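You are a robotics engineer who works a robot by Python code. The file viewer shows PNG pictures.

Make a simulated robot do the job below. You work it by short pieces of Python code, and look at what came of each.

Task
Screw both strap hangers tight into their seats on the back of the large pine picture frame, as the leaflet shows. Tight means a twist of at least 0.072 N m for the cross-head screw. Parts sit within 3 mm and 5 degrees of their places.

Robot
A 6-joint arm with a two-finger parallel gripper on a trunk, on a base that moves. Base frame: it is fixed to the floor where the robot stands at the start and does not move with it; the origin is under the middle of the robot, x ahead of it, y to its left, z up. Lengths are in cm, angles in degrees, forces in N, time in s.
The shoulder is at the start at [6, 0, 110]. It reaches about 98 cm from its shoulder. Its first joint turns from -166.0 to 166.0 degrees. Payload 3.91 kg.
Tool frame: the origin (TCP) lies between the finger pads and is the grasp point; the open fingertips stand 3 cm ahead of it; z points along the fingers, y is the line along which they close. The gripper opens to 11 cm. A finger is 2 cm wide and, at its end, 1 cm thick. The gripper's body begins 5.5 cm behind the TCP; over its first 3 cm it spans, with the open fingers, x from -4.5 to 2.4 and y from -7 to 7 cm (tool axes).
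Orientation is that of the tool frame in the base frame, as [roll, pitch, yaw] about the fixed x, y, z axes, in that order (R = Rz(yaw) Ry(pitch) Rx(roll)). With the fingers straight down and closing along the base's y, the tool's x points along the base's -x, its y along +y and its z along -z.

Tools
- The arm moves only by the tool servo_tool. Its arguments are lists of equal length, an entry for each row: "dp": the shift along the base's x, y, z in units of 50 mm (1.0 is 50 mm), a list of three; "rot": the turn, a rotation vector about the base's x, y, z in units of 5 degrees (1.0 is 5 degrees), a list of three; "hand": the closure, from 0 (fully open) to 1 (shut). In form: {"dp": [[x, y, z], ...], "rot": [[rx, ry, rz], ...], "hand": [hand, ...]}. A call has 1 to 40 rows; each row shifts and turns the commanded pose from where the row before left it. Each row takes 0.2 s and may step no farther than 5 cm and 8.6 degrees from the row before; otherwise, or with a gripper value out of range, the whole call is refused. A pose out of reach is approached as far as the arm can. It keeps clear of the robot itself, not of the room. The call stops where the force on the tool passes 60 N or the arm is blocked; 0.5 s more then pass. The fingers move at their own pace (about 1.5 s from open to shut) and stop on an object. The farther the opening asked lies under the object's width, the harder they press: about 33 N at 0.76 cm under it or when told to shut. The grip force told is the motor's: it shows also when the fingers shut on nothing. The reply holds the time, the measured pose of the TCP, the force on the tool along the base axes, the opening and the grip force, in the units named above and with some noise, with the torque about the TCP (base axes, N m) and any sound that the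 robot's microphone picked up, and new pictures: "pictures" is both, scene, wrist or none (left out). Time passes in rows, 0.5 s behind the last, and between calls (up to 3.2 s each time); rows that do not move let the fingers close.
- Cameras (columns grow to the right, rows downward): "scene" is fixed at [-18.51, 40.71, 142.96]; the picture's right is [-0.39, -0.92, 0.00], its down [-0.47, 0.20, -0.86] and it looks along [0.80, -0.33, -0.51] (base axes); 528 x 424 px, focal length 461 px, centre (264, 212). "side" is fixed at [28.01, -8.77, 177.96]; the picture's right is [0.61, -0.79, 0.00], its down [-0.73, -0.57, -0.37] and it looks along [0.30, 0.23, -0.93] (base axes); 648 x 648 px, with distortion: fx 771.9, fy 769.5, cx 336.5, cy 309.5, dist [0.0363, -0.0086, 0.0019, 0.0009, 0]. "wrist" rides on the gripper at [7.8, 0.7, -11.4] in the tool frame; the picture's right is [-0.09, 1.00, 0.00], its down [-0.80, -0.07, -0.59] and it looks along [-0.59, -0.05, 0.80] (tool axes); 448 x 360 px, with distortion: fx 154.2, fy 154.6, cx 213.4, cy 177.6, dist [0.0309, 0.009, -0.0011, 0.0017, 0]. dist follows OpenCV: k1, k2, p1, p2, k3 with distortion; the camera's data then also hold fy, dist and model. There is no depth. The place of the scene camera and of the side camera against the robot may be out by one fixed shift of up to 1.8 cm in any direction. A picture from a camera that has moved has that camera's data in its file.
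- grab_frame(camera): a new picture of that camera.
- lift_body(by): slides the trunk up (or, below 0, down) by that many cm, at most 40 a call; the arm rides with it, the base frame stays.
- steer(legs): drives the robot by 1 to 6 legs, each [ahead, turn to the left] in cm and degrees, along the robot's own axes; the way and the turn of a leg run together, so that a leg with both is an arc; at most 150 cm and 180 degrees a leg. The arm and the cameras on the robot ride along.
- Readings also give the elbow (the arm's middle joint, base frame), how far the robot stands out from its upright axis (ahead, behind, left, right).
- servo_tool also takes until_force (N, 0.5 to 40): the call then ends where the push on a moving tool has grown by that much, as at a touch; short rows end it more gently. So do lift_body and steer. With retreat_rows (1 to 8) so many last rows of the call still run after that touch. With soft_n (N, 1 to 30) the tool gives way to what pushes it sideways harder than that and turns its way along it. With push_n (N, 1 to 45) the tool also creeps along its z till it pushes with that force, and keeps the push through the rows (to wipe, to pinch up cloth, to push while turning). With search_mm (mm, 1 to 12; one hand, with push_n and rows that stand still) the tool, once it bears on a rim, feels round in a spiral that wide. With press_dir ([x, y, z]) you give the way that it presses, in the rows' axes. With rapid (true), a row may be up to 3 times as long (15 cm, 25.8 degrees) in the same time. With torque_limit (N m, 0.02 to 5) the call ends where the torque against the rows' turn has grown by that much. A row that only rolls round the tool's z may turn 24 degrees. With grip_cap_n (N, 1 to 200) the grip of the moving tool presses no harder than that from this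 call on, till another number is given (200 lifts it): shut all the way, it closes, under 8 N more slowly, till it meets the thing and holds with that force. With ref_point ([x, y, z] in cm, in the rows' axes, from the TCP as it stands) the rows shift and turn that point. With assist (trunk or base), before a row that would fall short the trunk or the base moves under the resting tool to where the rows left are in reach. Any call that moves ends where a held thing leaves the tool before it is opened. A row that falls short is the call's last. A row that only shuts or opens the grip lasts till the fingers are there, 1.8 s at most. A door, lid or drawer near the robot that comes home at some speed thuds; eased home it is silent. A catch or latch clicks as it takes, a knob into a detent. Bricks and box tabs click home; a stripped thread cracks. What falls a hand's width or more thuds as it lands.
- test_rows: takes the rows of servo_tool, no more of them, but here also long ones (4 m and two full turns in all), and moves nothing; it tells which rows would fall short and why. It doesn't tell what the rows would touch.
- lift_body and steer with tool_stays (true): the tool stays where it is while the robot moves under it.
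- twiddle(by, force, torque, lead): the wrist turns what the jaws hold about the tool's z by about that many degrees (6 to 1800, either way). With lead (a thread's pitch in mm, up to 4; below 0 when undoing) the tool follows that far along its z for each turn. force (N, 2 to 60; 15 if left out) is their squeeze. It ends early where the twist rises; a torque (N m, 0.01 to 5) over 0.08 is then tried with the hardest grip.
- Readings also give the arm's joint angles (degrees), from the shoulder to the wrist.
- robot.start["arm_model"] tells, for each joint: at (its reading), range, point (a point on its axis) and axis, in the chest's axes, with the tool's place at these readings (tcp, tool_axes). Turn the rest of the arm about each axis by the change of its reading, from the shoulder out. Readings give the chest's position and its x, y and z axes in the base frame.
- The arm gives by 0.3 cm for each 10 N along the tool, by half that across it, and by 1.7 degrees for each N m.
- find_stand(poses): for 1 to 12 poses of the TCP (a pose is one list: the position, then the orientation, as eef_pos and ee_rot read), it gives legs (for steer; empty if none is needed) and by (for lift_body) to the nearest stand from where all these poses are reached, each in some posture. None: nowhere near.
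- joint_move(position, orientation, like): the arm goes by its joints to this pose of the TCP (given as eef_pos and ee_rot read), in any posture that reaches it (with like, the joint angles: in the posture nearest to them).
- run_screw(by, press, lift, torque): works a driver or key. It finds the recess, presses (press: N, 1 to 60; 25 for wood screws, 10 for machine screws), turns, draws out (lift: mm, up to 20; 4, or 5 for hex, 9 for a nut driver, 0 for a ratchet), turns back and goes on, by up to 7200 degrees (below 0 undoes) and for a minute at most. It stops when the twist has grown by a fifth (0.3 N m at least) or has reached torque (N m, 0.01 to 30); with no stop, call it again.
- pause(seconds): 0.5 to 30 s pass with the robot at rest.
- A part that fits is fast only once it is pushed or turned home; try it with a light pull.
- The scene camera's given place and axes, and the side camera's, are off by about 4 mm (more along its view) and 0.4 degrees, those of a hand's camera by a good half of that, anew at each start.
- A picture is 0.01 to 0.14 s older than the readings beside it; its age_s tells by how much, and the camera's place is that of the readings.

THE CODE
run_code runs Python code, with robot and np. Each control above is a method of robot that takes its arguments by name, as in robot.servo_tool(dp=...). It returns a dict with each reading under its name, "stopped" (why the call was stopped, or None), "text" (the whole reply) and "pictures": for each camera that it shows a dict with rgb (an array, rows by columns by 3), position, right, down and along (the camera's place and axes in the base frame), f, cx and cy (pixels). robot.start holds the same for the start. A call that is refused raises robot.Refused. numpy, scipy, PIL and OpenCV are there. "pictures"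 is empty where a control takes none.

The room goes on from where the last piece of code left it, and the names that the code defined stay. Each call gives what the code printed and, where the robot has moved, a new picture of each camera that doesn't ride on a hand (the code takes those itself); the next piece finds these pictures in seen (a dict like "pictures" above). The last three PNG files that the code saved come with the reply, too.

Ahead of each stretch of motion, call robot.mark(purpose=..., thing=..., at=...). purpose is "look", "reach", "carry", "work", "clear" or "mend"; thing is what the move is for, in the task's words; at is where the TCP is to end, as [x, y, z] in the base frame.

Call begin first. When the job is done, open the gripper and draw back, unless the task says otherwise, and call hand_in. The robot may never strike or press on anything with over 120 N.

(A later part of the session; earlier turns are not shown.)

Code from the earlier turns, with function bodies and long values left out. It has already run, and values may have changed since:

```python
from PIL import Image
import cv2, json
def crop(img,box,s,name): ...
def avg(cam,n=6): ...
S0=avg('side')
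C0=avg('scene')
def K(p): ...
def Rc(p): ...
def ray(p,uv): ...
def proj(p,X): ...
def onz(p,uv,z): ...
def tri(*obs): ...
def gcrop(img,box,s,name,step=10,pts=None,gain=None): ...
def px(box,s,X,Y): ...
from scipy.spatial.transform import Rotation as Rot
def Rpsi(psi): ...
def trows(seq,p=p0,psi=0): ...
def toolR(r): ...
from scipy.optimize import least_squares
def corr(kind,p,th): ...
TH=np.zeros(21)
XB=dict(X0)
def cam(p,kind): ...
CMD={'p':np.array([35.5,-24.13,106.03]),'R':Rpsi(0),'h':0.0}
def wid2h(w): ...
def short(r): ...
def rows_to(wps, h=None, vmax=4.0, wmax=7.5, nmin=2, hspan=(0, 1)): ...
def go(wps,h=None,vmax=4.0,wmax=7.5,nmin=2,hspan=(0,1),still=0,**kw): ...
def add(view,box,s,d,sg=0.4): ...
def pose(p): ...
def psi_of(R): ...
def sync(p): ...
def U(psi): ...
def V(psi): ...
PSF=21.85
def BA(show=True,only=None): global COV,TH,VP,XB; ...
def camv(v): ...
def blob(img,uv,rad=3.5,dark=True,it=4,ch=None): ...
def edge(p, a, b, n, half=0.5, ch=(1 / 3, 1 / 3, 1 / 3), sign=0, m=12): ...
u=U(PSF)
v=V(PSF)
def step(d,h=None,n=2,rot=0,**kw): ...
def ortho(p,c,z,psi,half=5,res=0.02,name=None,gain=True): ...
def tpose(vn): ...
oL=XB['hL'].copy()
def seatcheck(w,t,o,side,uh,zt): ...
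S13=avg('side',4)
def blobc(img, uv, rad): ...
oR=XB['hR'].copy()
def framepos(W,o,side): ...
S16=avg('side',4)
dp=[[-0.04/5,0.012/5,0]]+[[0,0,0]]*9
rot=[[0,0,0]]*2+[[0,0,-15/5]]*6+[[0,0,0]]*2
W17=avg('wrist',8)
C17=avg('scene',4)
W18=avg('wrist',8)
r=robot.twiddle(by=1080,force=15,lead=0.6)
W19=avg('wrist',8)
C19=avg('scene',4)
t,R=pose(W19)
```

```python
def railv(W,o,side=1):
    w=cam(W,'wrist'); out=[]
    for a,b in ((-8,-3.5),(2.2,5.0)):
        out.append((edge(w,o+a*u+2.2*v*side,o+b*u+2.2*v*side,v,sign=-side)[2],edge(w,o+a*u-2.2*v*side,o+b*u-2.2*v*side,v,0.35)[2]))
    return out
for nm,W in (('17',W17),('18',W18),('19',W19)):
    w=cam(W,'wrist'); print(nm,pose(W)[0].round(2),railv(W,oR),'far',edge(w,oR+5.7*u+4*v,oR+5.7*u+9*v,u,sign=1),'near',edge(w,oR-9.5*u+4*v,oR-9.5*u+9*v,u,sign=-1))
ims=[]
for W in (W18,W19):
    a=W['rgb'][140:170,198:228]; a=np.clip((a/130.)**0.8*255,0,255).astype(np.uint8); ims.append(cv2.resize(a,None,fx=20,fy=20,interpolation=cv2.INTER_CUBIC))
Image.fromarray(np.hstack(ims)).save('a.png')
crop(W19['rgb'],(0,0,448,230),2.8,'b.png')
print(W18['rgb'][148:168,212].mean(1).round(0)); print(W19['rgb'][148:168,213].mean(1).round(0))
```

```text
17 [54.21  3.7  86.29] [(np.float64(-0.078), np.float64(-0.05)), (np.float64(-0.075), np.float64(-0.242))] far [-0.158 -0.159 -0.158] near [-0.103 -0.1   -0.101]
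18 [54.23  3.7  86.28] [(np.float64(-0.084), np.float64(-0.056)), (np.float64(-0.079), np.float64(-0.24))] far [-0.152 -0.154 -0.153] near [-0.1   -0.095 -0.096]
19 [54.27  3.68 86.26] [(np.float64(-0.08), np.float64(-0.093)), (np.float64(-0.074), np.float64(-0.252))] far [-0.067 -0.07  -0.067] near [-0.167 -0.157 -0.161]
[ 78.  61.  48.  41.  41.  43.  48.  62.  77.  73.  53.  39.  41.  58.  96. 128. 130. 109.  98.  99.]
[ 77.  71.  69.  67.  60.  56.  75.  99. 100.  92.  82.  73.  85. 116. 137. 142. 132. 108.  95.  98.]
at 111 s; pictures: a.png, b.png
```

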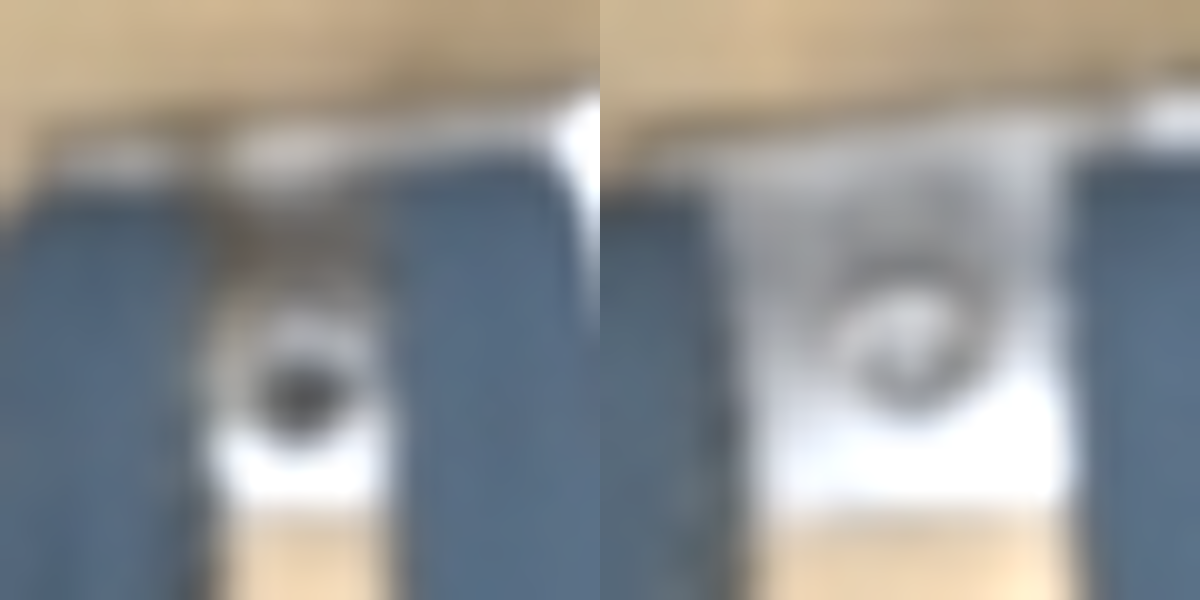

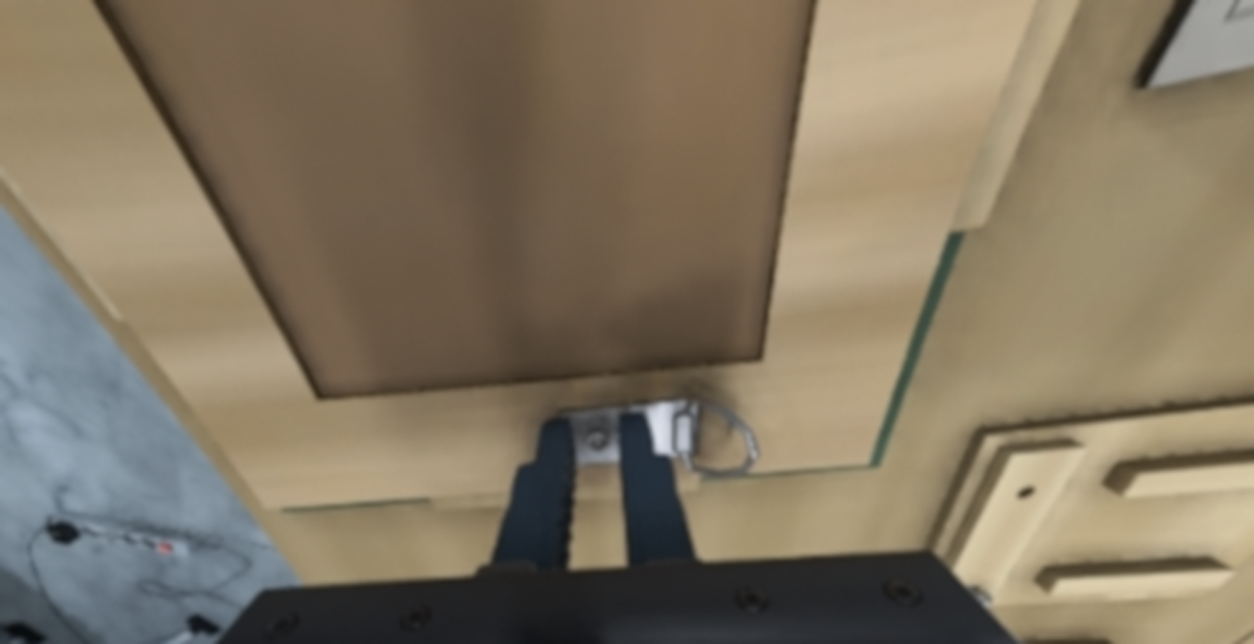

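```python
def fitpose(W,obs,sr=0.15):
    def mk(x):
        t2=TH.copy(); t2[15:21]+=x; return corr('wrist',W,t2)
    def f(x):
        e=proj(mk(x),[XB[k] for k in obs])-np.array(list(obs.values()))
        return np.r_[e.ravel()/0.5,x[:3]/0.15,x[3:]/sr]
    s=least_squares(f,np.zeros(6)); t,R=pose(W)
    print('res',(s.fun[:-6]*0.5).round(1),'x',s.x.round(2))
    return mk(s.x),t+Rc(W).T@s.x[:3]
def headz(w,uv,P):
    o,d=ray(w,uv); s=((P[:2]-o[:2])@d[:2])/(d[:2]@d[:2]); X=o+s*d; return X
Bx=(0,0,448,230)
obs={k:px(Bx,2.8,*q) for k,q in {'iBR':(318,400),'iTR':(762,360),'fTR':(872,466),'trBL':(983,433),'stBL':(1004,447)}.items()}
w,t=fitpose(W19,obs); print(t, headz(w,(213,156.7),XB['hR']),XB['hR'])
for z in (83.35,83.45): print(z,[(round((onz(w,q,z)-oR)@v,2)) for q in [(213,145.7),(213,165.3)]])
gcrop(W19['rgb'],(90,110,390,200),4.2,'a.png',gain=1,pts=proj(w,[XB[k] for k in obs]+[XB['fBR'],XB['hR']]))
```

```text
res [ 0.3  0.2  0.3 -1.  -1.7 -2.  -0.   0.7  1.1  2.4] x [-0.02 -0.02 -0.01  0.07 -0.1  -0.3 ]
[54.24503931  3.70014031 86.24971822] [54.27896546  3.71826588 83.8065131 ] [54.26444107  3.71430427 83.22734041]
83.35 [np.float64(0.97), np.float64(-1.3)]
83.45 [np.float64(1.02), np.float64(-1.24)]
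at 111 s; pictures: a.png
```

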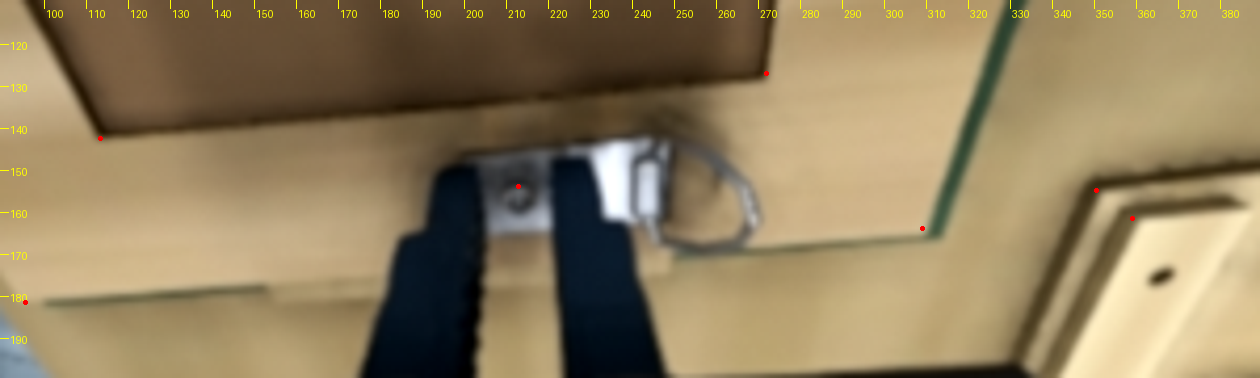

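```python
def frame_edges(S,kind='side'):
    s=cam(S,kind); out={}
    c=oL
    out['L_in_a']=edge(s,c-8*u-2.2*v,c-3*u-2.2*v,v,0.6,sign=1)[2]
    out['L_out_a']=edge(s,c-13*u+2.2*v,c-3*u+2.2*v,v,0.6,sign=-1)[2]
    out['L_out_b']=edge(s,c+6.5*u+2.2*v,c+9.5*u+2.2*v,v,0.6,sign=-1)[2]
    out['near_L']=edge(s,c-13.9*u+1.5*v,c-13.9*u-3*v,u,0.6,sign=1)[2]
    out['far_L']=edge(s,c+10.1*u+1.5*v,c+10.1*u-3*v,u,0.6,sign=-1)[2]
    c=oR
    out['R_out_a']=edge(s,c-13.4*u-2.2*v,c-9*u-2.2*v,v,0.6,sign=1)[2]
    out['near_R']=edge(s,c-13.9*u-1.5*v,c-13.9*u+3*v,u,0.6,sign=1)[2]
    m=XB['mBR']; out['mat_R']=edge(s,m+0.5*u,m+5*u,v,0.6,sign=-1)[2]; out['mat_near']=edge(s,m+0.5*v,m+5*v,u,0.6,sign=-1)[2]
    return {k:float(x) for k,x in out.items()}
S19=avg('side',4)
for S in (S0,S13,S16,S19): print(frame_edges(S))
d=np.abs(S19['rgb']-S0['rgb']).mean(2); gcrop(np.dstack([d*5]*3),(90,220,460,520),3,'a.png')
d=np.abs(C19['rgb']-C0['rgb']).mean(2); gcrop(np.dstack([d*5]*3),(110,200,380,410),4,'b.png')
```

```text
{'L_in_a': 0.022, 'L_out_a': -0.0, 'L_out_b': 0.044, 'near_L': -0.119, 'far_L': -0.087, 'R_out_a': -0.036, 'near_R': -0.103, 'mat_R': -0.039, 'mat_near': -0.159}
{'L_in_a': 0.022, 'L_out_a': -0.001, 'L_out_b': 0.044, 'near_L': -0.12, 'far_L': -0.086, 'R_out_a': -0.035, 'near_R': -0.103, 'mat_R': -0.039, 'mat_near': -0.159}
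{'L_in_a': -0.068, 'L_out_a': 0.006, 'L_out_b': 0.066, 'near_L': -0.117, 'far_L': -0.091, 'R_out_a': -0.027, 'near_R': -0.068, 'mat_R': -0.039, 'mat_near': -0.158}
{'L_in_a': -0.15, 'L_out_a': -0.047, 'L_out_b': -0.062, 'near_L': -0.103, 'far_L': -0.082, 'R_out_a': -0.099, 'near_R': -0.171, 'mat_R': -0.039, 'mat_near': -0.158}
at 111 s; pictures: a.png, b.png
```

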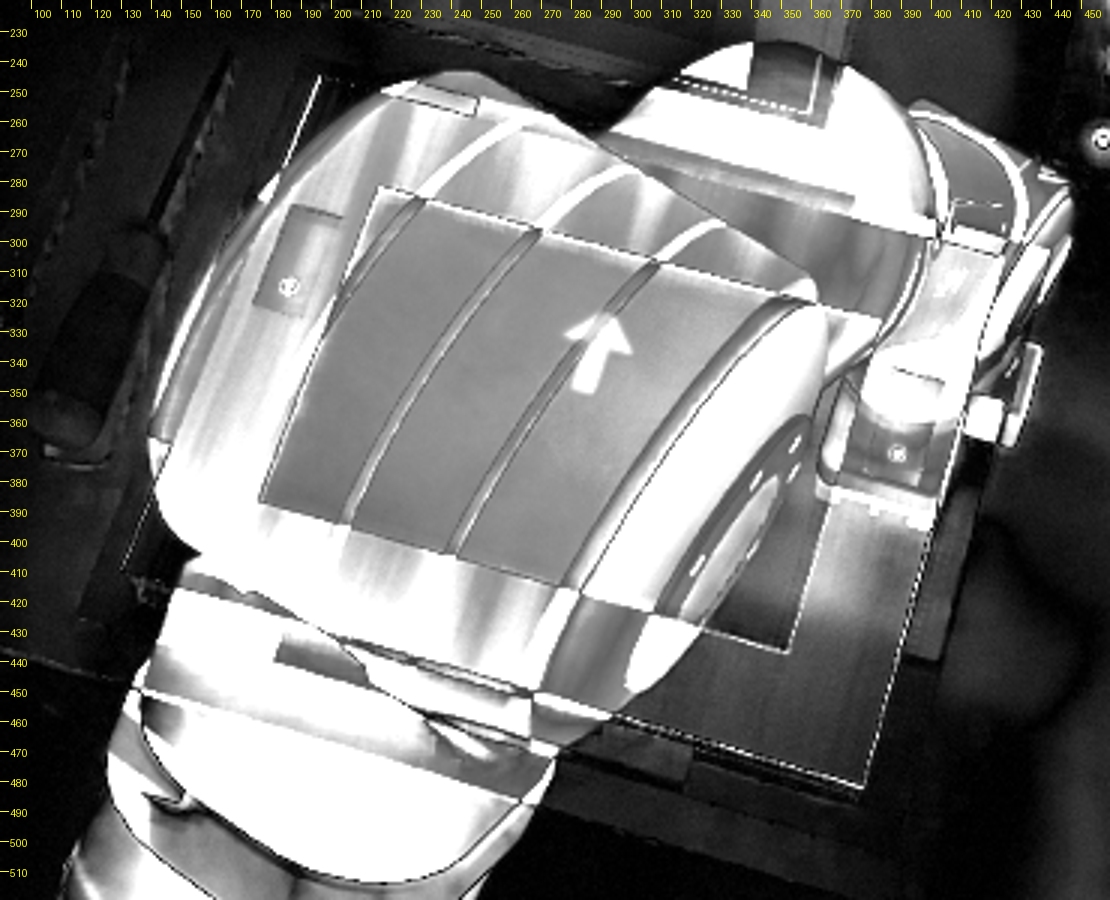

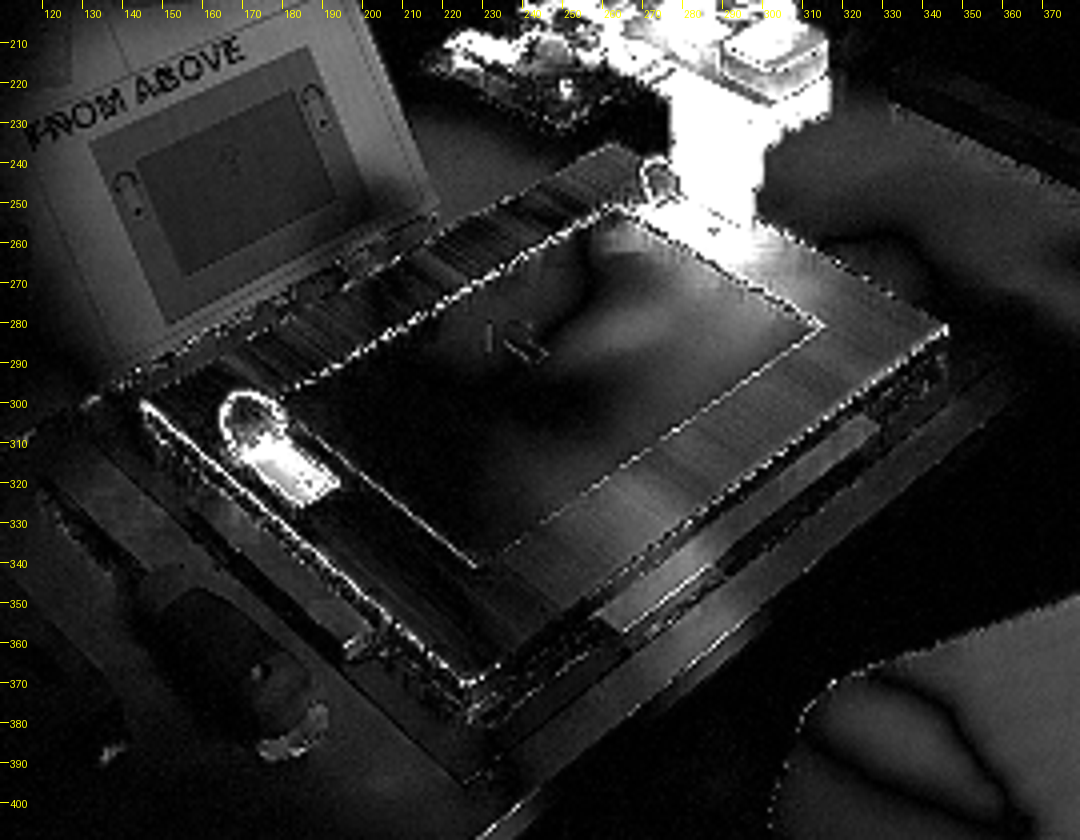

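```python
hopen=wid2h(1.5)
robot.mark(purpose='work',thing='cross-head screw',at=[54.25,3.65,86.05])
dp=[[0.03*(-u[0])/5*(i<1)-0.03*v[0]/5*(i<1),0.03*(-u[1])/5*(i<1)-0.03*v[1]/5*(i<1),-0.05/5] for i in range(10)]+[[0,0,0.12/5]]
r=robot.servo_tool(dp=dp,rot=[[0,0,0]]*11,hand=[hopen]*11,until_force=2,retreat_rows=1); print(r['text'])
W20=avg('wrist',8); t,R=pose(W20); print(t,psi_of(R))
gcrop(W20['rgb'],(180,130,250,185),15,'a.png',gain=1,step=5,pts=proj(cam(W20,'wrist'),[t+R@np.array([0,0,z]) for z in (2.29,3.0)]))
```

```text
clock: 114.0
eef_pos: [54.24, 3.69, 85.94]
ee_rot: [-179.5, 0.2, 111.2]
ft_force: [0.3, 0.1, 0.4]
ft_torque: [0.01, 0.01, -0.01]
grip_width: 1.49
grip_force: 0.2
joint angles: [-4.4, 40.4, 0.0, 113.5, -0.8, 26.6, 74.1]
elbow: [34.43, 2.07, 138.14]
joints allow a turn about the tool's z of: [100.0, -240.0]
a touch in row 9; it went on from row 11
trunk travel left (down, up): [-52.5, 8.5]
robot x, y, heading: [-0.04, 0.24, 0.2]
stands out: [60.4, 26.0, 26.3, 26.3]
chest position: [0.02, 0.05, 110.1]
chest axes: [[1.0, 0.0001, -0.0001], [-0.0001, 1.0, 0.0], [0.0001, 0.0, 1.0]]
[54.24579233  3.61668392 85.98616806] -68.8704191348593
at 114 s; pictures: scene, side, a.png
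```

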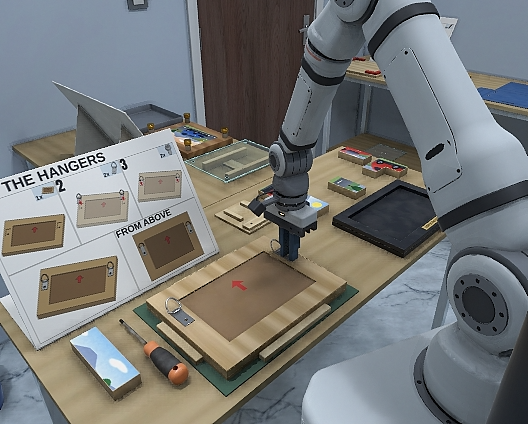

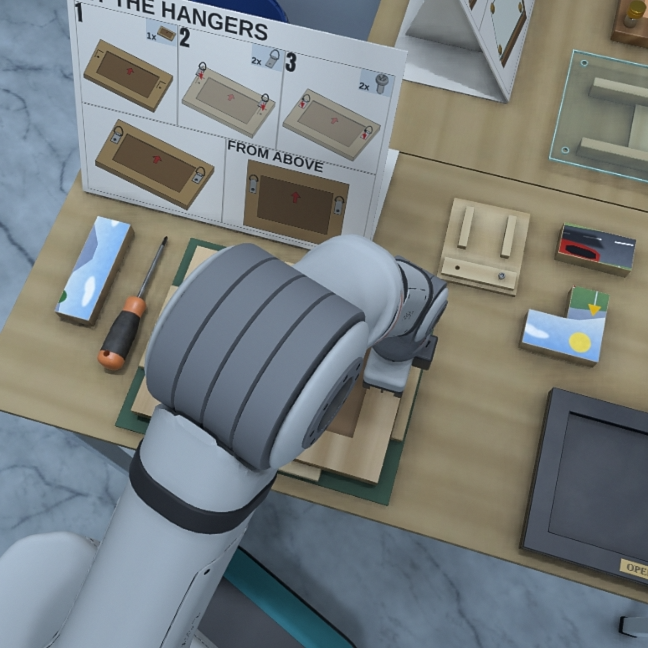

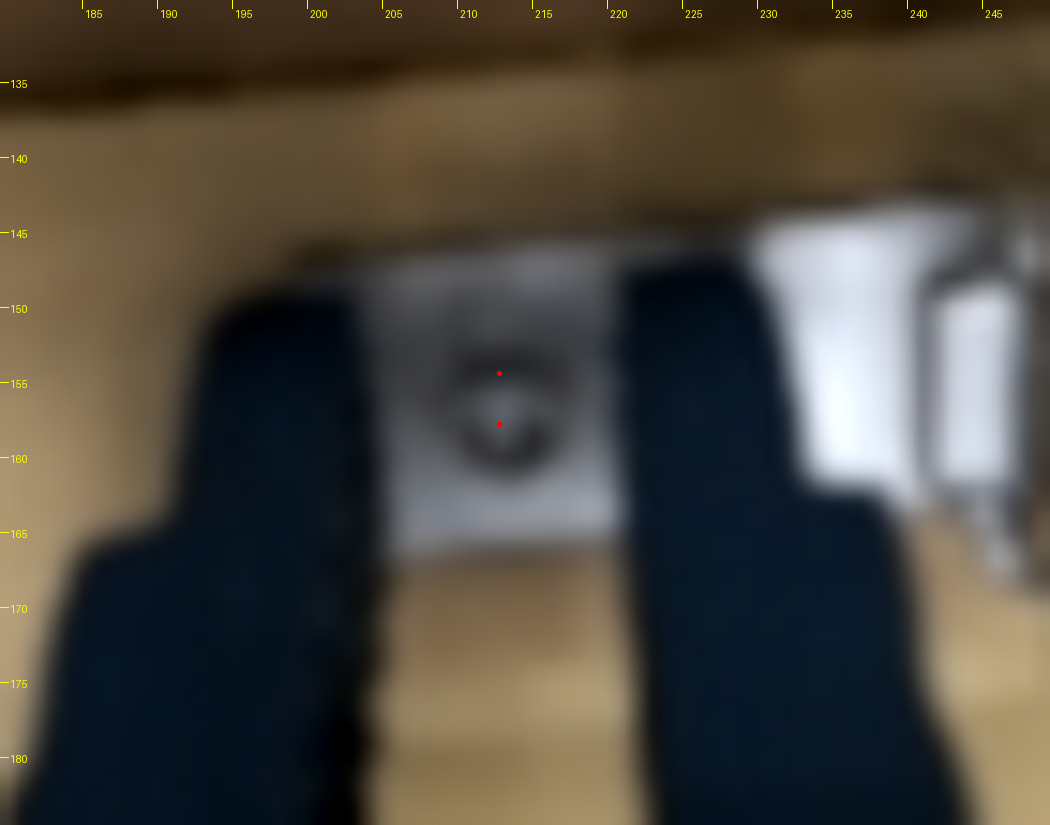

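```python
robot.mark(purpose='work',thing='cross-head screw',at=[54.24,3.65,85.95])
r=robot.twiddle(by=900,force=15,lead=0.15,torque=0.12); print(r['text'])
W21=avg('wrist',8); t,R=pose(W21); print(t,psi_of(R))
gcrop(W21['rgb'],(180,130,250,185),15,'a.png',gain=1,step=5,pts=proj(cam(W21,'wrist'),[t+R@np.array([0,0,z]) for z in (2.29,3.0)]))
```

```text
clock: 178.6
eef_pos: [54.29, 3.61, 85.84]
ee_rot: [-179.4, 0.2, 111.2]
ft_force: [-0.2, -0.5, -0.2]
mean force: [-0.18, 0.13, 0.48]
ft_torque: [-0.05, 0.0, -0.03]
grip_width: 1.57
grip_force: 0.0
joint angles: [-4.4, 40.5, 0.0, 113.2, -0.9, 26.8, 74.1]
elbow: [34.81, 1.91, 137.93]
trunk travel left (down, up): [-52.5, 8.5]
robot x, y, heading: [-0.04, 0.24, 0.2]
stands out: [60.5, 26.0, 26.3, 26.3]
chest position: [0.03, 0.05, 110.1]
chest axes: [[1.0, 0.0001, -0.0002], [-0.0001, 1.0, 0.0], [0.0002, 0.0, 1.0]]
fingers rolled: 900.0
strokes: 8
[54.3887792   3.51319009 85.85086827] -68.74221777366063
at 179 s; pictures: scene, side, a.png
```

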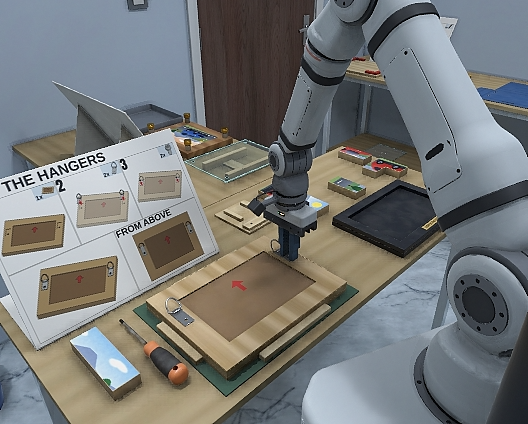

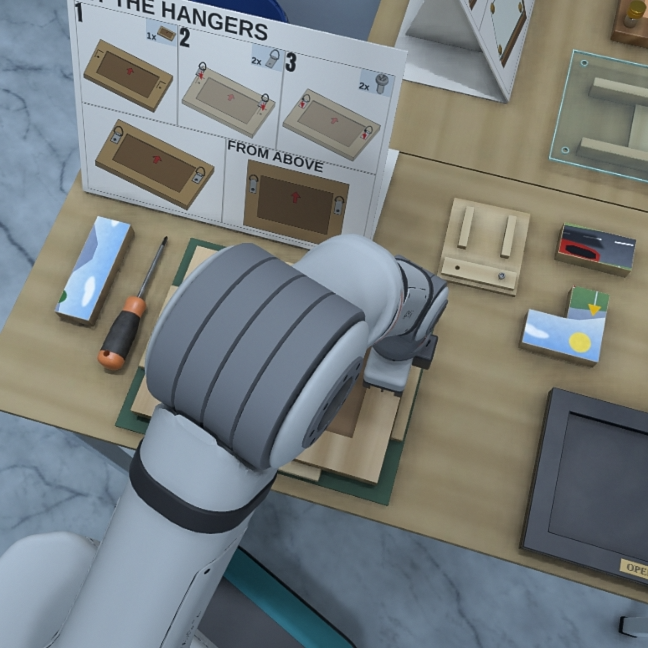

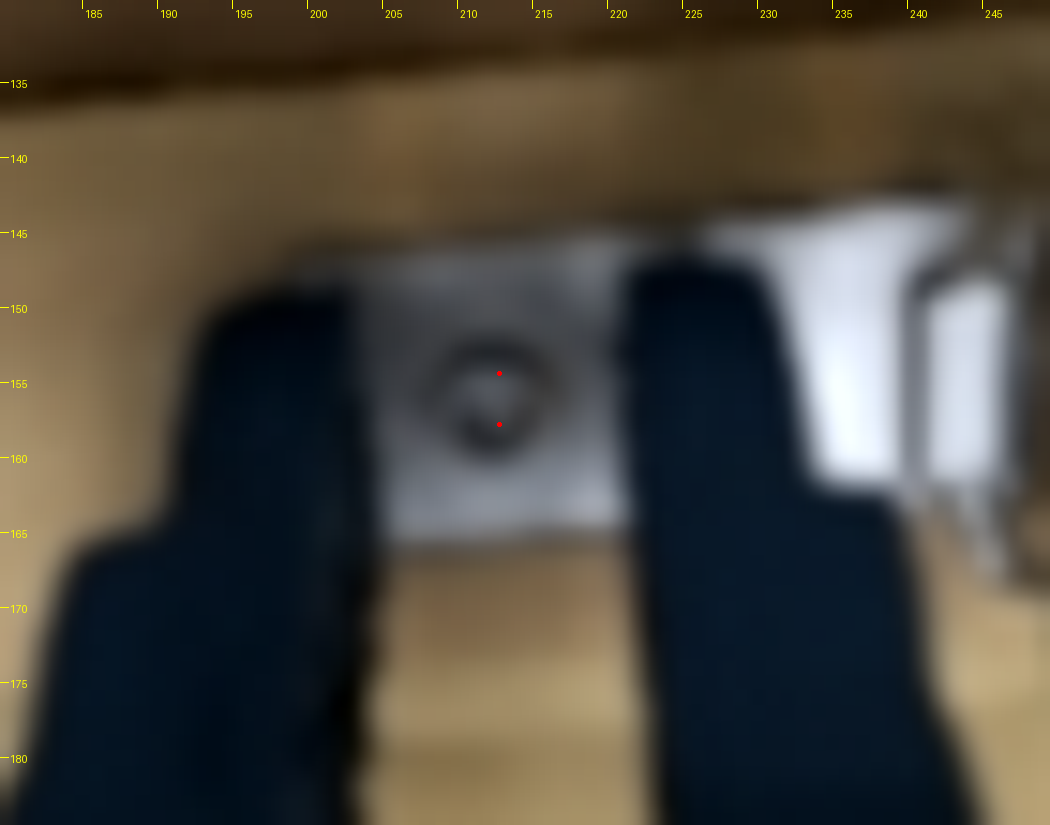

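```python
robot.mark(purpose='work',thing='cross-head screw',at=[54.3,3.6,85.9])
r=robot.servo_tool(dp=[[0,0,0.03/5],[0,0,0],[0,0,0],[0,0,0]],rot=[[0,0,0]]*4,hand=[hopen,1.0,1.0,1.0],grip_cap_n=200); print(r['text'])
r=robot.servo_tool(dp=[[0,0,0]]*12,rot=[[0,0,-1.0]]*12,hand=[1.0]*12,torque_limit=0.10); print(r['text'])
W22=avg('wrist',8); t,R=pose(W22); print(t,psi_of(R))
gcrop(W22['rgb'],(180,130,250,185),15,'a.png',gain=1,step=5)
```

```text
clock: 180.0
eef_pos: [54.29, 3.6, 85.83]
ee_rot: [-179.4, 0.3, 111.2]
ft_force: [-0.7, -0.3, 1.4]
mean force: [-0.53, -0.27, 0.25]
ft_torque: [0.0, -0.01, 0.01]
grip_width: 0.75
grip_force: 32.8
joint angles: [-4.4, 40.6, 0.0, 113.2, -0.8, 26.8, 74.0]
elbow: [34.81, 1.91, 137.93]
joints allow a turn about the tool's z of: [100.0, -240.0]
trunk travel left (down, up): [-52.5, 8.5]
robot x, y, heading: [-0.04, 0.24, 0.2]
stands out: [60.5, 26.0, 26.3, 26.3]
chest position: [0.02, 0.05, 110.1]
chest axes: [[1.0, 0.0001, -0.0001], [-0.0001, 1.0, 0.0], [0.0001, 0.0, 1.0]]
clock: 181.8
eef_pos: [54.28, 3.61, 85.86]
ee_rot: [-179.3, 0.1, 96.1]
ft_force: [-1.2, 0.3, 0.3]
ft_torque: [0.03, 0.05, 0.0]
grip_width: 0.74
grip_force: 33.1
joint angles: [-4.2, 40.6, 0.0, 113.1, 0.0, 27.0, 88.0]
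elbow: [34.87, 2.0, 138.09]
joints allow a turn about the tool's z of: [80.0, -260.0]
trunk travel left (down, up): [-52.5, 8.5]
robot x, y, heading: [-0.04, 0.24, 0.2]
stands out: [60.2, 26.0, 26.3, 26.3]
chest position: [0.02, 0.05, 110.11]
chest axes: [[1.0, 0.0001, -0.0001], [-0.0001, 1.0, 0.0], [0.0001, 0.0, 1.0]]
stopped in row 4: the torque grew by the amount asked; the commanded pose is now the measured one
[54.31759989  3.55915034 85.79654719] -83.71790549781481
at 182 s; pictures: scene, side, a.png
```

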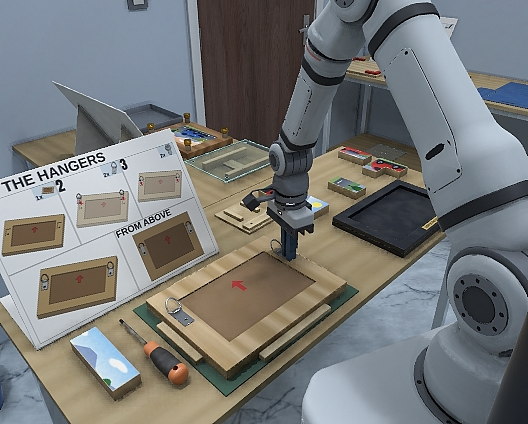

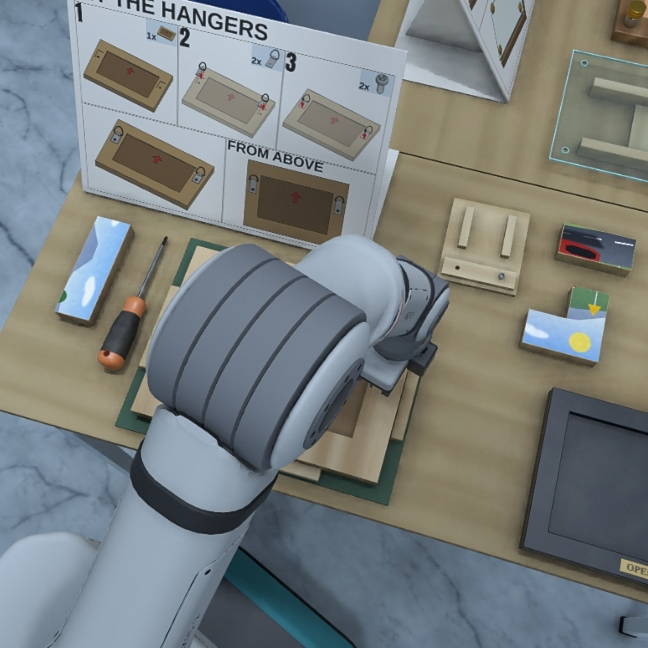

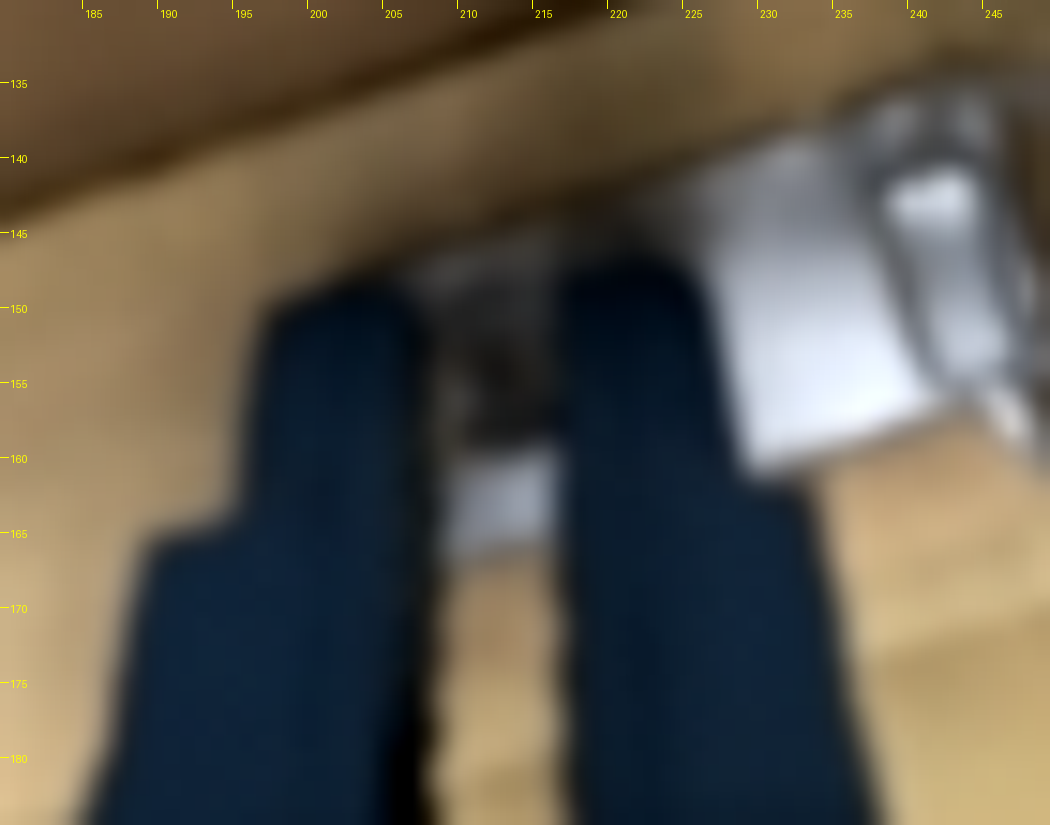

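```python
r=robot.servo_tool(dp=[[0,0,0]]*3,rot=[[0,0,-0.5]]*3,hand=[1.0]*3,torque_limit=0.17); print(r['text'])
for i in range(3):
    r=robot.pause(seconds=0.5); print(r['clock'],r['ft_torque'],r['ee_rot'],r.get('mean force'))
```

```text
clock: 182.8
eef_pos: [54.29, 3.63, 85.86]
ee_rot: [-179.2, 0.1, 88.6]
ft_force: [-0.7, 0.4, 0.1]
ft_torque: [0.04, 0.07, 0.1]
grip_width: 0.75
grip_force: 33.1
joint angles: [-4.2, 40.6, 0.0, 113.1, 0.3, 27.1, 95.5]
elbow: [34.87, 2.0, 138.09]
joints allow a turn about the tool's z of: [70.0, -260.0]
trunk travel left (down, up): [-52.5, 8.5]
robot x, y, heading: [-0.04, 0.24, 0.2]
stands out: [60.1, 26.0, 26.3, 26.3]
chest position: [0.02, 0.05, 110.11]
chest axes: [[1.0, 0.0001, -0.0001], [-0.0001, 1.0, 0.0], [0.0001, 0.0, 1.0]]
183.3 [-0.07, -0.03, 0.03] [-179.2, 0.1, 88.5] [-0.47, -0.02, 0.44]
183.8 [0.0, 0.0, 0.04] [-179.2, 0.1, 88.5] [-0.52, -0.03, 0.49]
184.3 [-0.01, -0.02, 0.04] [-179.2, 0.1, 88.5] [-0.5, 0.33, 0.9]
at 184 s; pictures: scene, side
```

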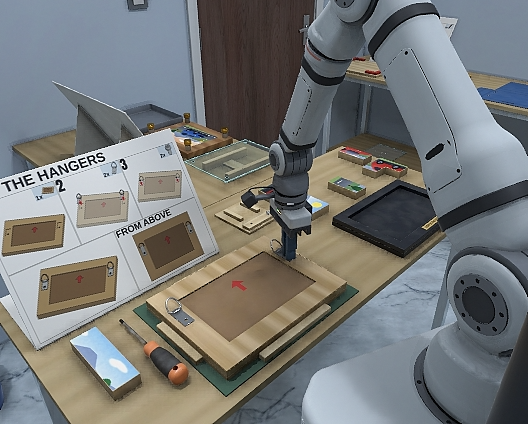

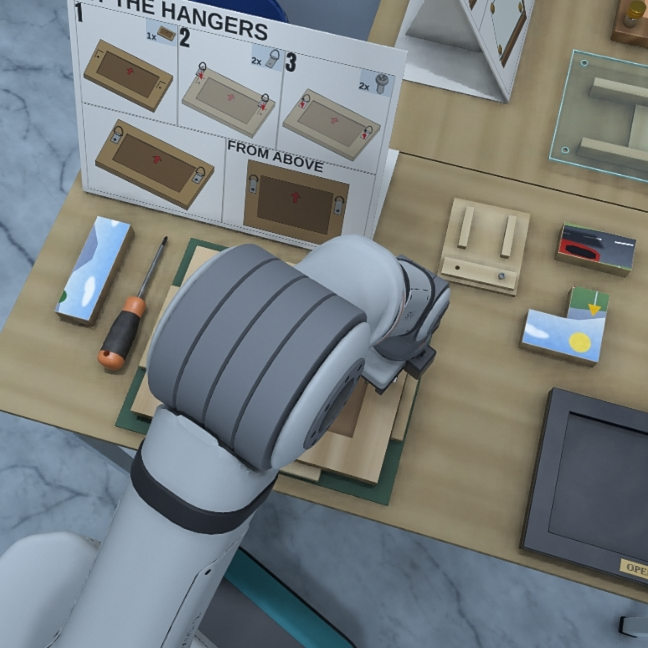

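```python
r=robot.servo_tool(dp=[[0,0,0]]*10,rot=[[0,0,-0.7]]*10,hand=[1.0]*10,torque_limit=0.12); print(r['text'])
W23=avg('wrist',8); t,R=pose(W23); print(t,psi_of(R))
gcrop(W23['rgb'],(180,130,250,185),15,'a.png',gain=1,step=5)
```

```text
clock: 186.7
eef_pos: [54.27, 3.58, 85.87]
ee_rot: [-179.1, 0.0, 53.6]
ft_force: [-1.5, 0.3, 1.6]
ft_torque: [0.01, 0.04, 0.03]
grip_width: 0.72
grip_force: 32.9
joint angles: [-4.0, 40.5, 0.0, 113.2, 1.2, 26.9, 129.1]
elbow: [34.88, 1.96, 138.19]
joints allow a turn about the tool's z of: [40.0, -300.0]
trunk travel left (down, up): [-52.5, 8.5]
robot x, y, heading: [-0.04, 0.24, 0.2]
stands out: [62.1, 26.0, 26.3, 26.3]
chest position: [0.02, 0.05, 110.1]
chest axes: [[1.0, 0.0001, -0.0001], [-0.0001, 1.0, 0.0], [0.0001, 0.0, 1.0]]
[54.26455049  3.66049497 85.94545503] -126.18712198251993
at 187 s; pictures: scene, side, a.png
```

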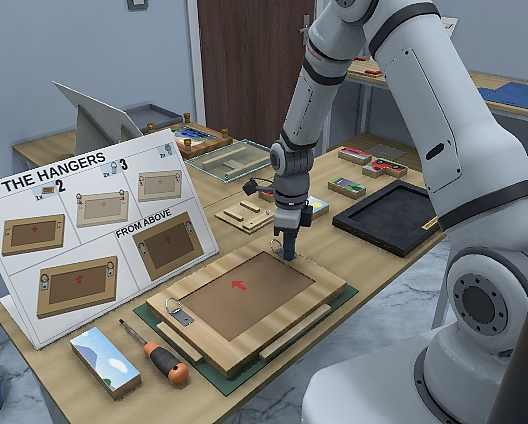

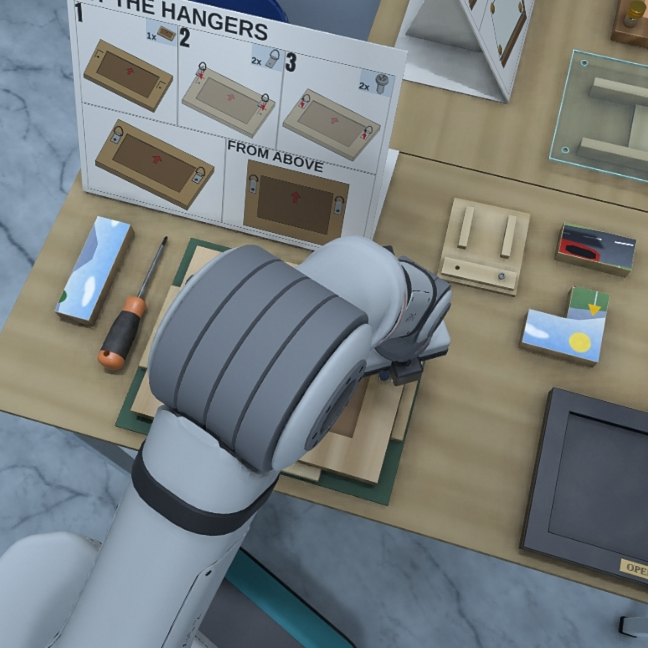

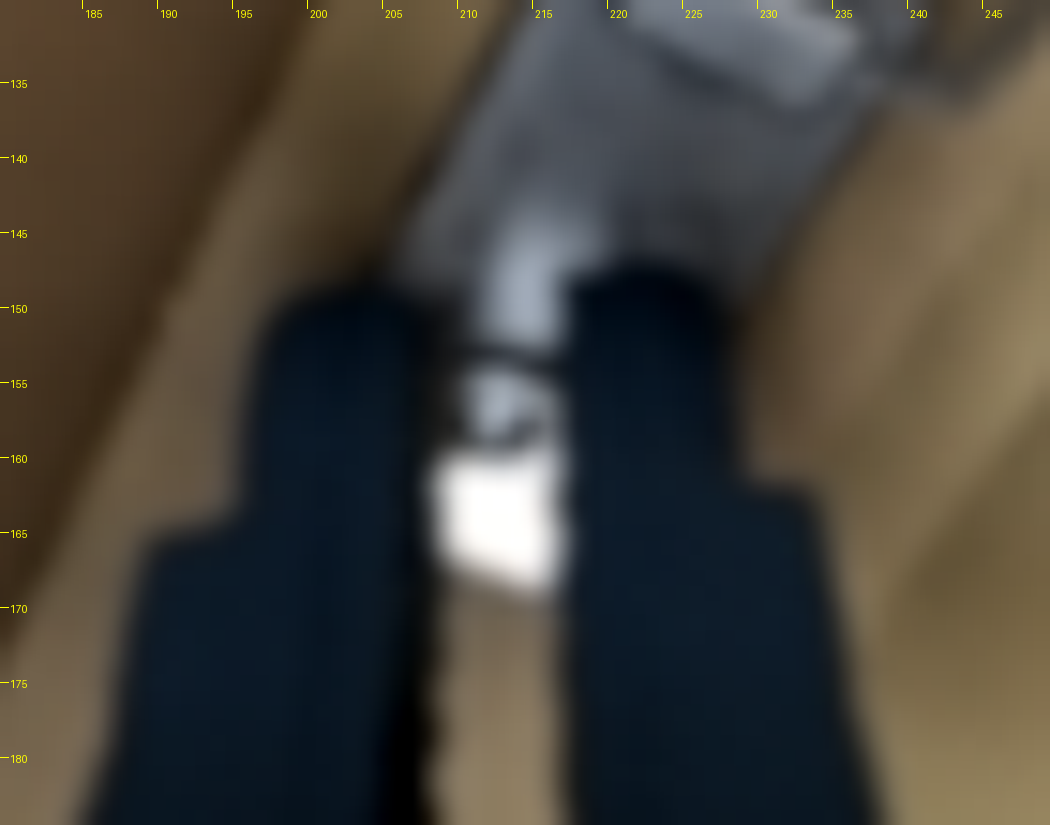

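```python
from scipy.interpolate import PchipInterpolator
def measR(r): return Rot.from_euler('xyz',r['ee_rot'],degrees=True)
Rm=measR(r); psm=psi_of(Rm.as_matrix()); tilt=(Rpsi(psm).inv()*Rm).as_rotvec(degrees=True); print(psm,tilt)
CMD['p']=np.array([54.28,3.61,85.87]); CMD['psi']=psm; CMD['h']=1.0
def go_untilt(wps,tilt,h,hlist=None,pre=None,**kw):
    psi0=CMD['psi']
    rows,q,h=rows_to(wps,h,**kw); n=len(rows['dp'])
    ps=psi0+np.r_[0,np.cumsum([a[2]*5 for a in rows['rot']])]
    Rs=[Rpsi(p)*Rot.from_rotvec(tilt*max(0,1-i/(n*0.7)),degrees=True) for i,p in enumerate(ps)]
    rows['rot']=[((Rs[i+1]*Rs[i].inv()).as_rotvec(degrees=True)/5).tolist() for i in range(n)]
    rows['hand']=[h]*n
    if pre: rows['dp']=[[0,0,0]]+rows['dp']; rows['rot']=[[0,0,0]]+rows['rot']; rows['hand']=[h]+rows['hand']
    r=robot.servo_tool(**rows); CMD['p']=q[:3]; CMD['psi']=q[3]; CMD['h']=h; short(r); return r
c=CMD['p'].copy(); tgt=XB['s2'].copy(); tgt[2]=86.5
robot.mark(purpose='reach',thing='second cross-head screw',at=[tgt[0].round(2),tgt[1].round(2),85.2])
r=go_untilt([(c+[0,0,3.4],psm+8),((58,2.5,91),psm+45),((68,0.6,90.5),-15),((74.3,-0.1,88),19),(tgt,PSF)],tilt,wid2h(1.8),pre=True,vmax=2.5,wmax=8.0)
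W24=avg('wrist',8); C24=avg('scene',6); S24=avg('side',4); t,R=pose(W24); print(tgt,t,psi_of(R))
Zd=(180,115,300,200)
gcrop(W24['rgb'],Zd,9,'a.png',gain=1,pts=proj(cam(W24,'wrist'),[XB[k] for k in ['s2','stBL','stBR','stTL','stTR','trBL','trBR']]))
gcrop(C24['rgb'],(265,230,305,268),22,'b.png',step=5)
```

```text
-126.4 [ 0.9 -0.  -0. ]
{'stopped': None, 'clock': 191.9, 'eef_pos': [74.71, -0.04, 86.49], 'ee_rot': [179.6, -0.3, -158.4], 'ft_force': [0.2, -0.2, -0.6], 'ft_torque': [0.03, 0.0, 0.02], 'grip_width': 1.85, 'grip_force': 0.1, 'joint angles': [0.2, 61.1, 0.0, 65.5, 0.2, 53.7, -21.9]}
[74.66729604 -0.12890157 86.5       ] [74.80418586  0.0311246  86.48087733] 21.73937964785282
at 192 s; pictures: scene, side, a.png, b.png
```

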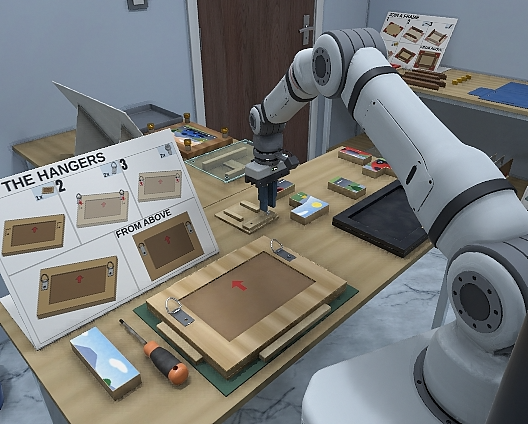

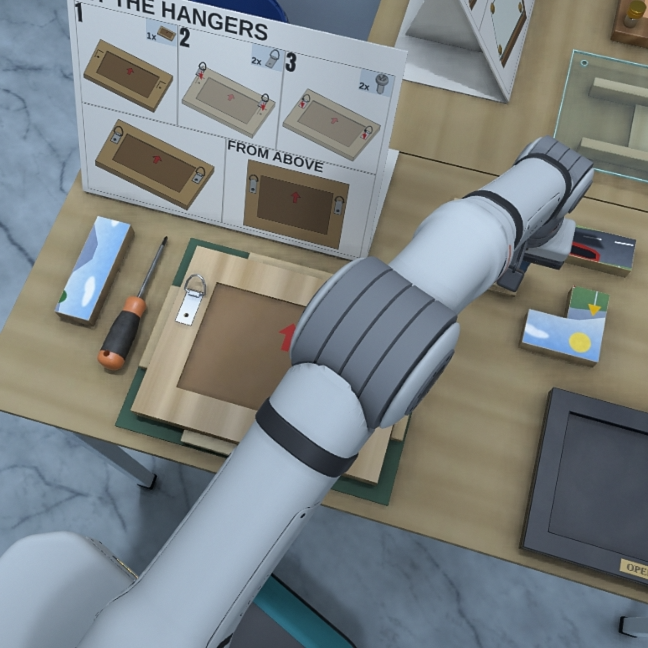

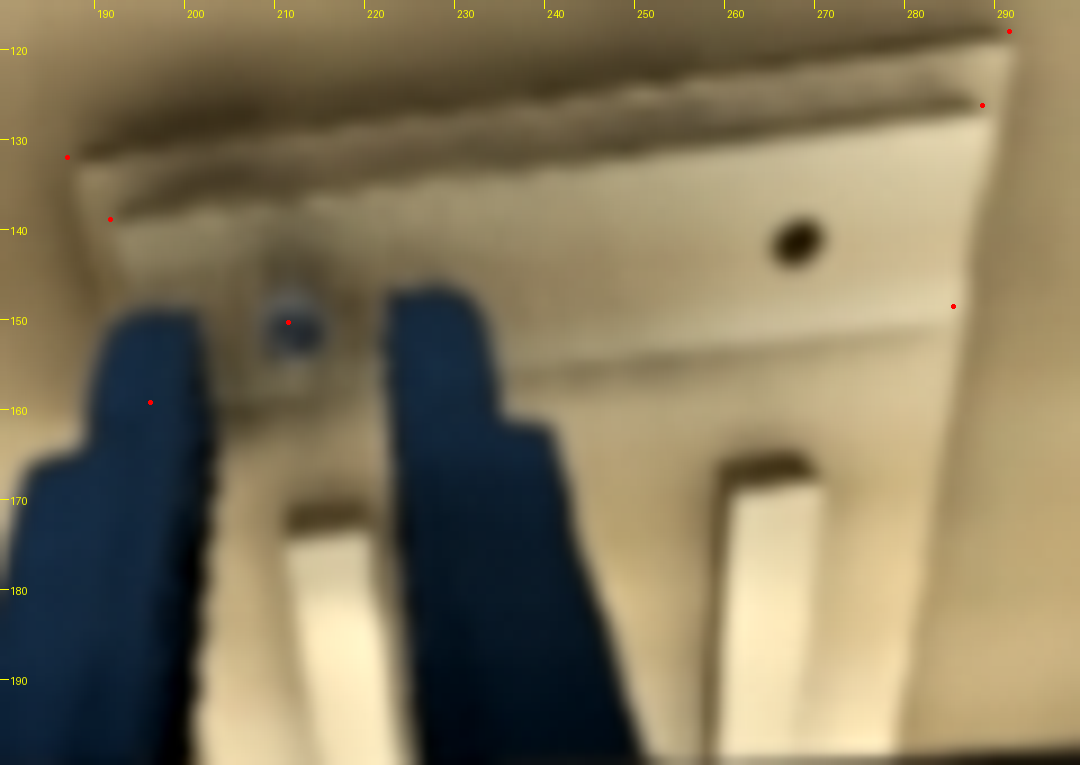

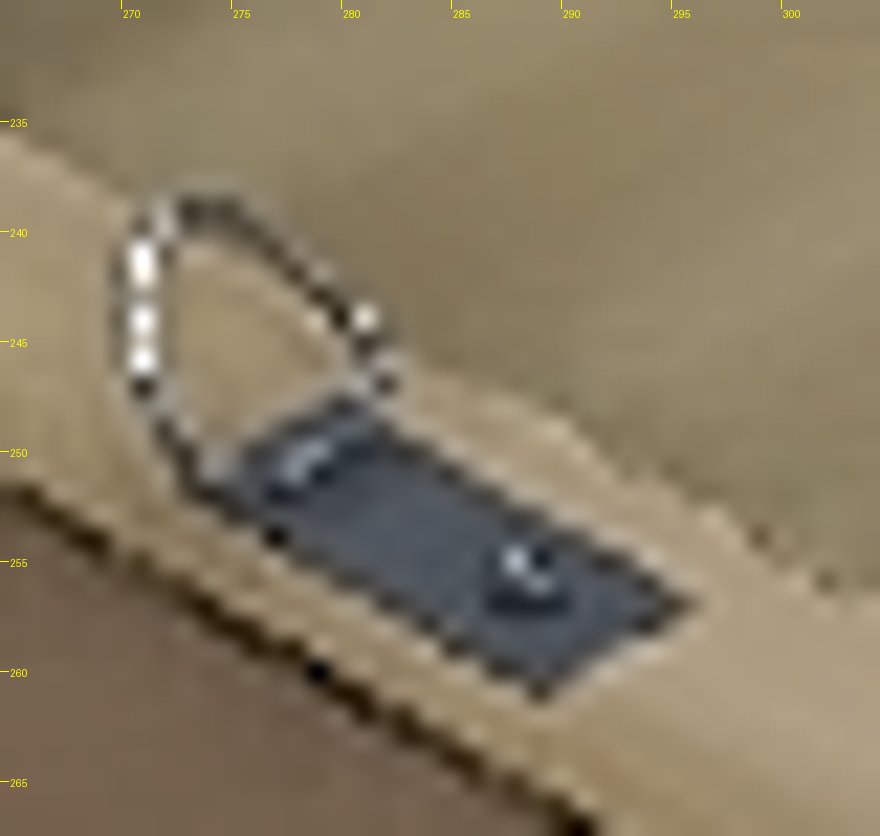

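```python
a2=blobc(W24['rgb'],px(Zd,9,293,325),5.5); print(a2)
obs={k:px(Zd,9,*q) for k,q in {'trBR':(72,164),'trBL':(1017,42),'stBL':(995,112),'stBR':(113,224),'stTL':(966,317)}.items()}; obs['s2']=tuple(a2)
w,t=fitpose(W24,obs); R=pose(W24)[1]; e=R.T@(onz(w,a2,XB['s2'][2])-t); print(t,e)
err=(Rpsi(PSF)*Rot.from_matrix(R).inv()).as_rotvec(degrees=True); print('rot err',err)
d=-(e[0]-0.05)*u+e[1]*v+np.array([0,0,-(e[2]-2.30)]); print(d)
g=CMD['p']+d
robot.mark(purpose='reach',thing='second cross-head screw',at=g.round(2).tolist())
fr=[(.5,.25),(.5,.35),(0,.25),(0,.15),(0,0),(0,0)]
r=robot.servo_tool(dp=[[d[0]*a/5,d[1]*a/5,d[2]*b/5] for a,b in fr],rot=[(0.8*err*a/5).tolist() for a,b in fr],hand=[CMD['h']]*5+[1.0],grip_cap_n=15,ref_point=[0,0,-2.5]); short(r); CMD['p']=g; CMD['h']=1.0
W25=avg('wrist',8); t,R=pose(W25); print(g,t)
w=cam(W25,'wrist')
gcrop(W25['rgb'],(185,135,240,180),20,'a.png',gain=1,step=5,pts=proj(w,[t+R@np.array([0,0,z]) for z in (2.0,2.29,2.54,3.0,3.5)]))
```

```text
[212.26272544 150.91453605]
res [-0.  -0.   0.3 -0.4 -0.2  0.1  0.3  0.3 -0.4 -0.3 -0.1  0.3] x [-0.06 -0.09  0.09 -0.03  0.01  0.08]
[74.79883945 -0.03422523 86.35725148] [ 0.17594072 -0.05111439  3.47074863]
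rot err [-0.2627749  -0.30321462  0.11119238]
[-0.09786966 -0.09431477 -1.17074863]
{'stopped': None, 'clock': 193.9, 'eef_pos': [74.48, -0.09, 85.29], 'ee_rot': [-180.0, 0.0, -158.4], 'ft_force': [1.0, -0.2, 0.0], 'ft_torque': [-0.02, 0.0, 0.03], 'grip_width': 0.81, 'grip_force': 11.7, 'joint angles': [0.2, 61.8, 0.0, 66.2, 0.0, 51.9, -21.8]}
[74.56942638 -0.22321633 85.32925137] [74.60790203 -0.33264063 85.34123323]
at 194 s; pictures: scene, side, a.png
```

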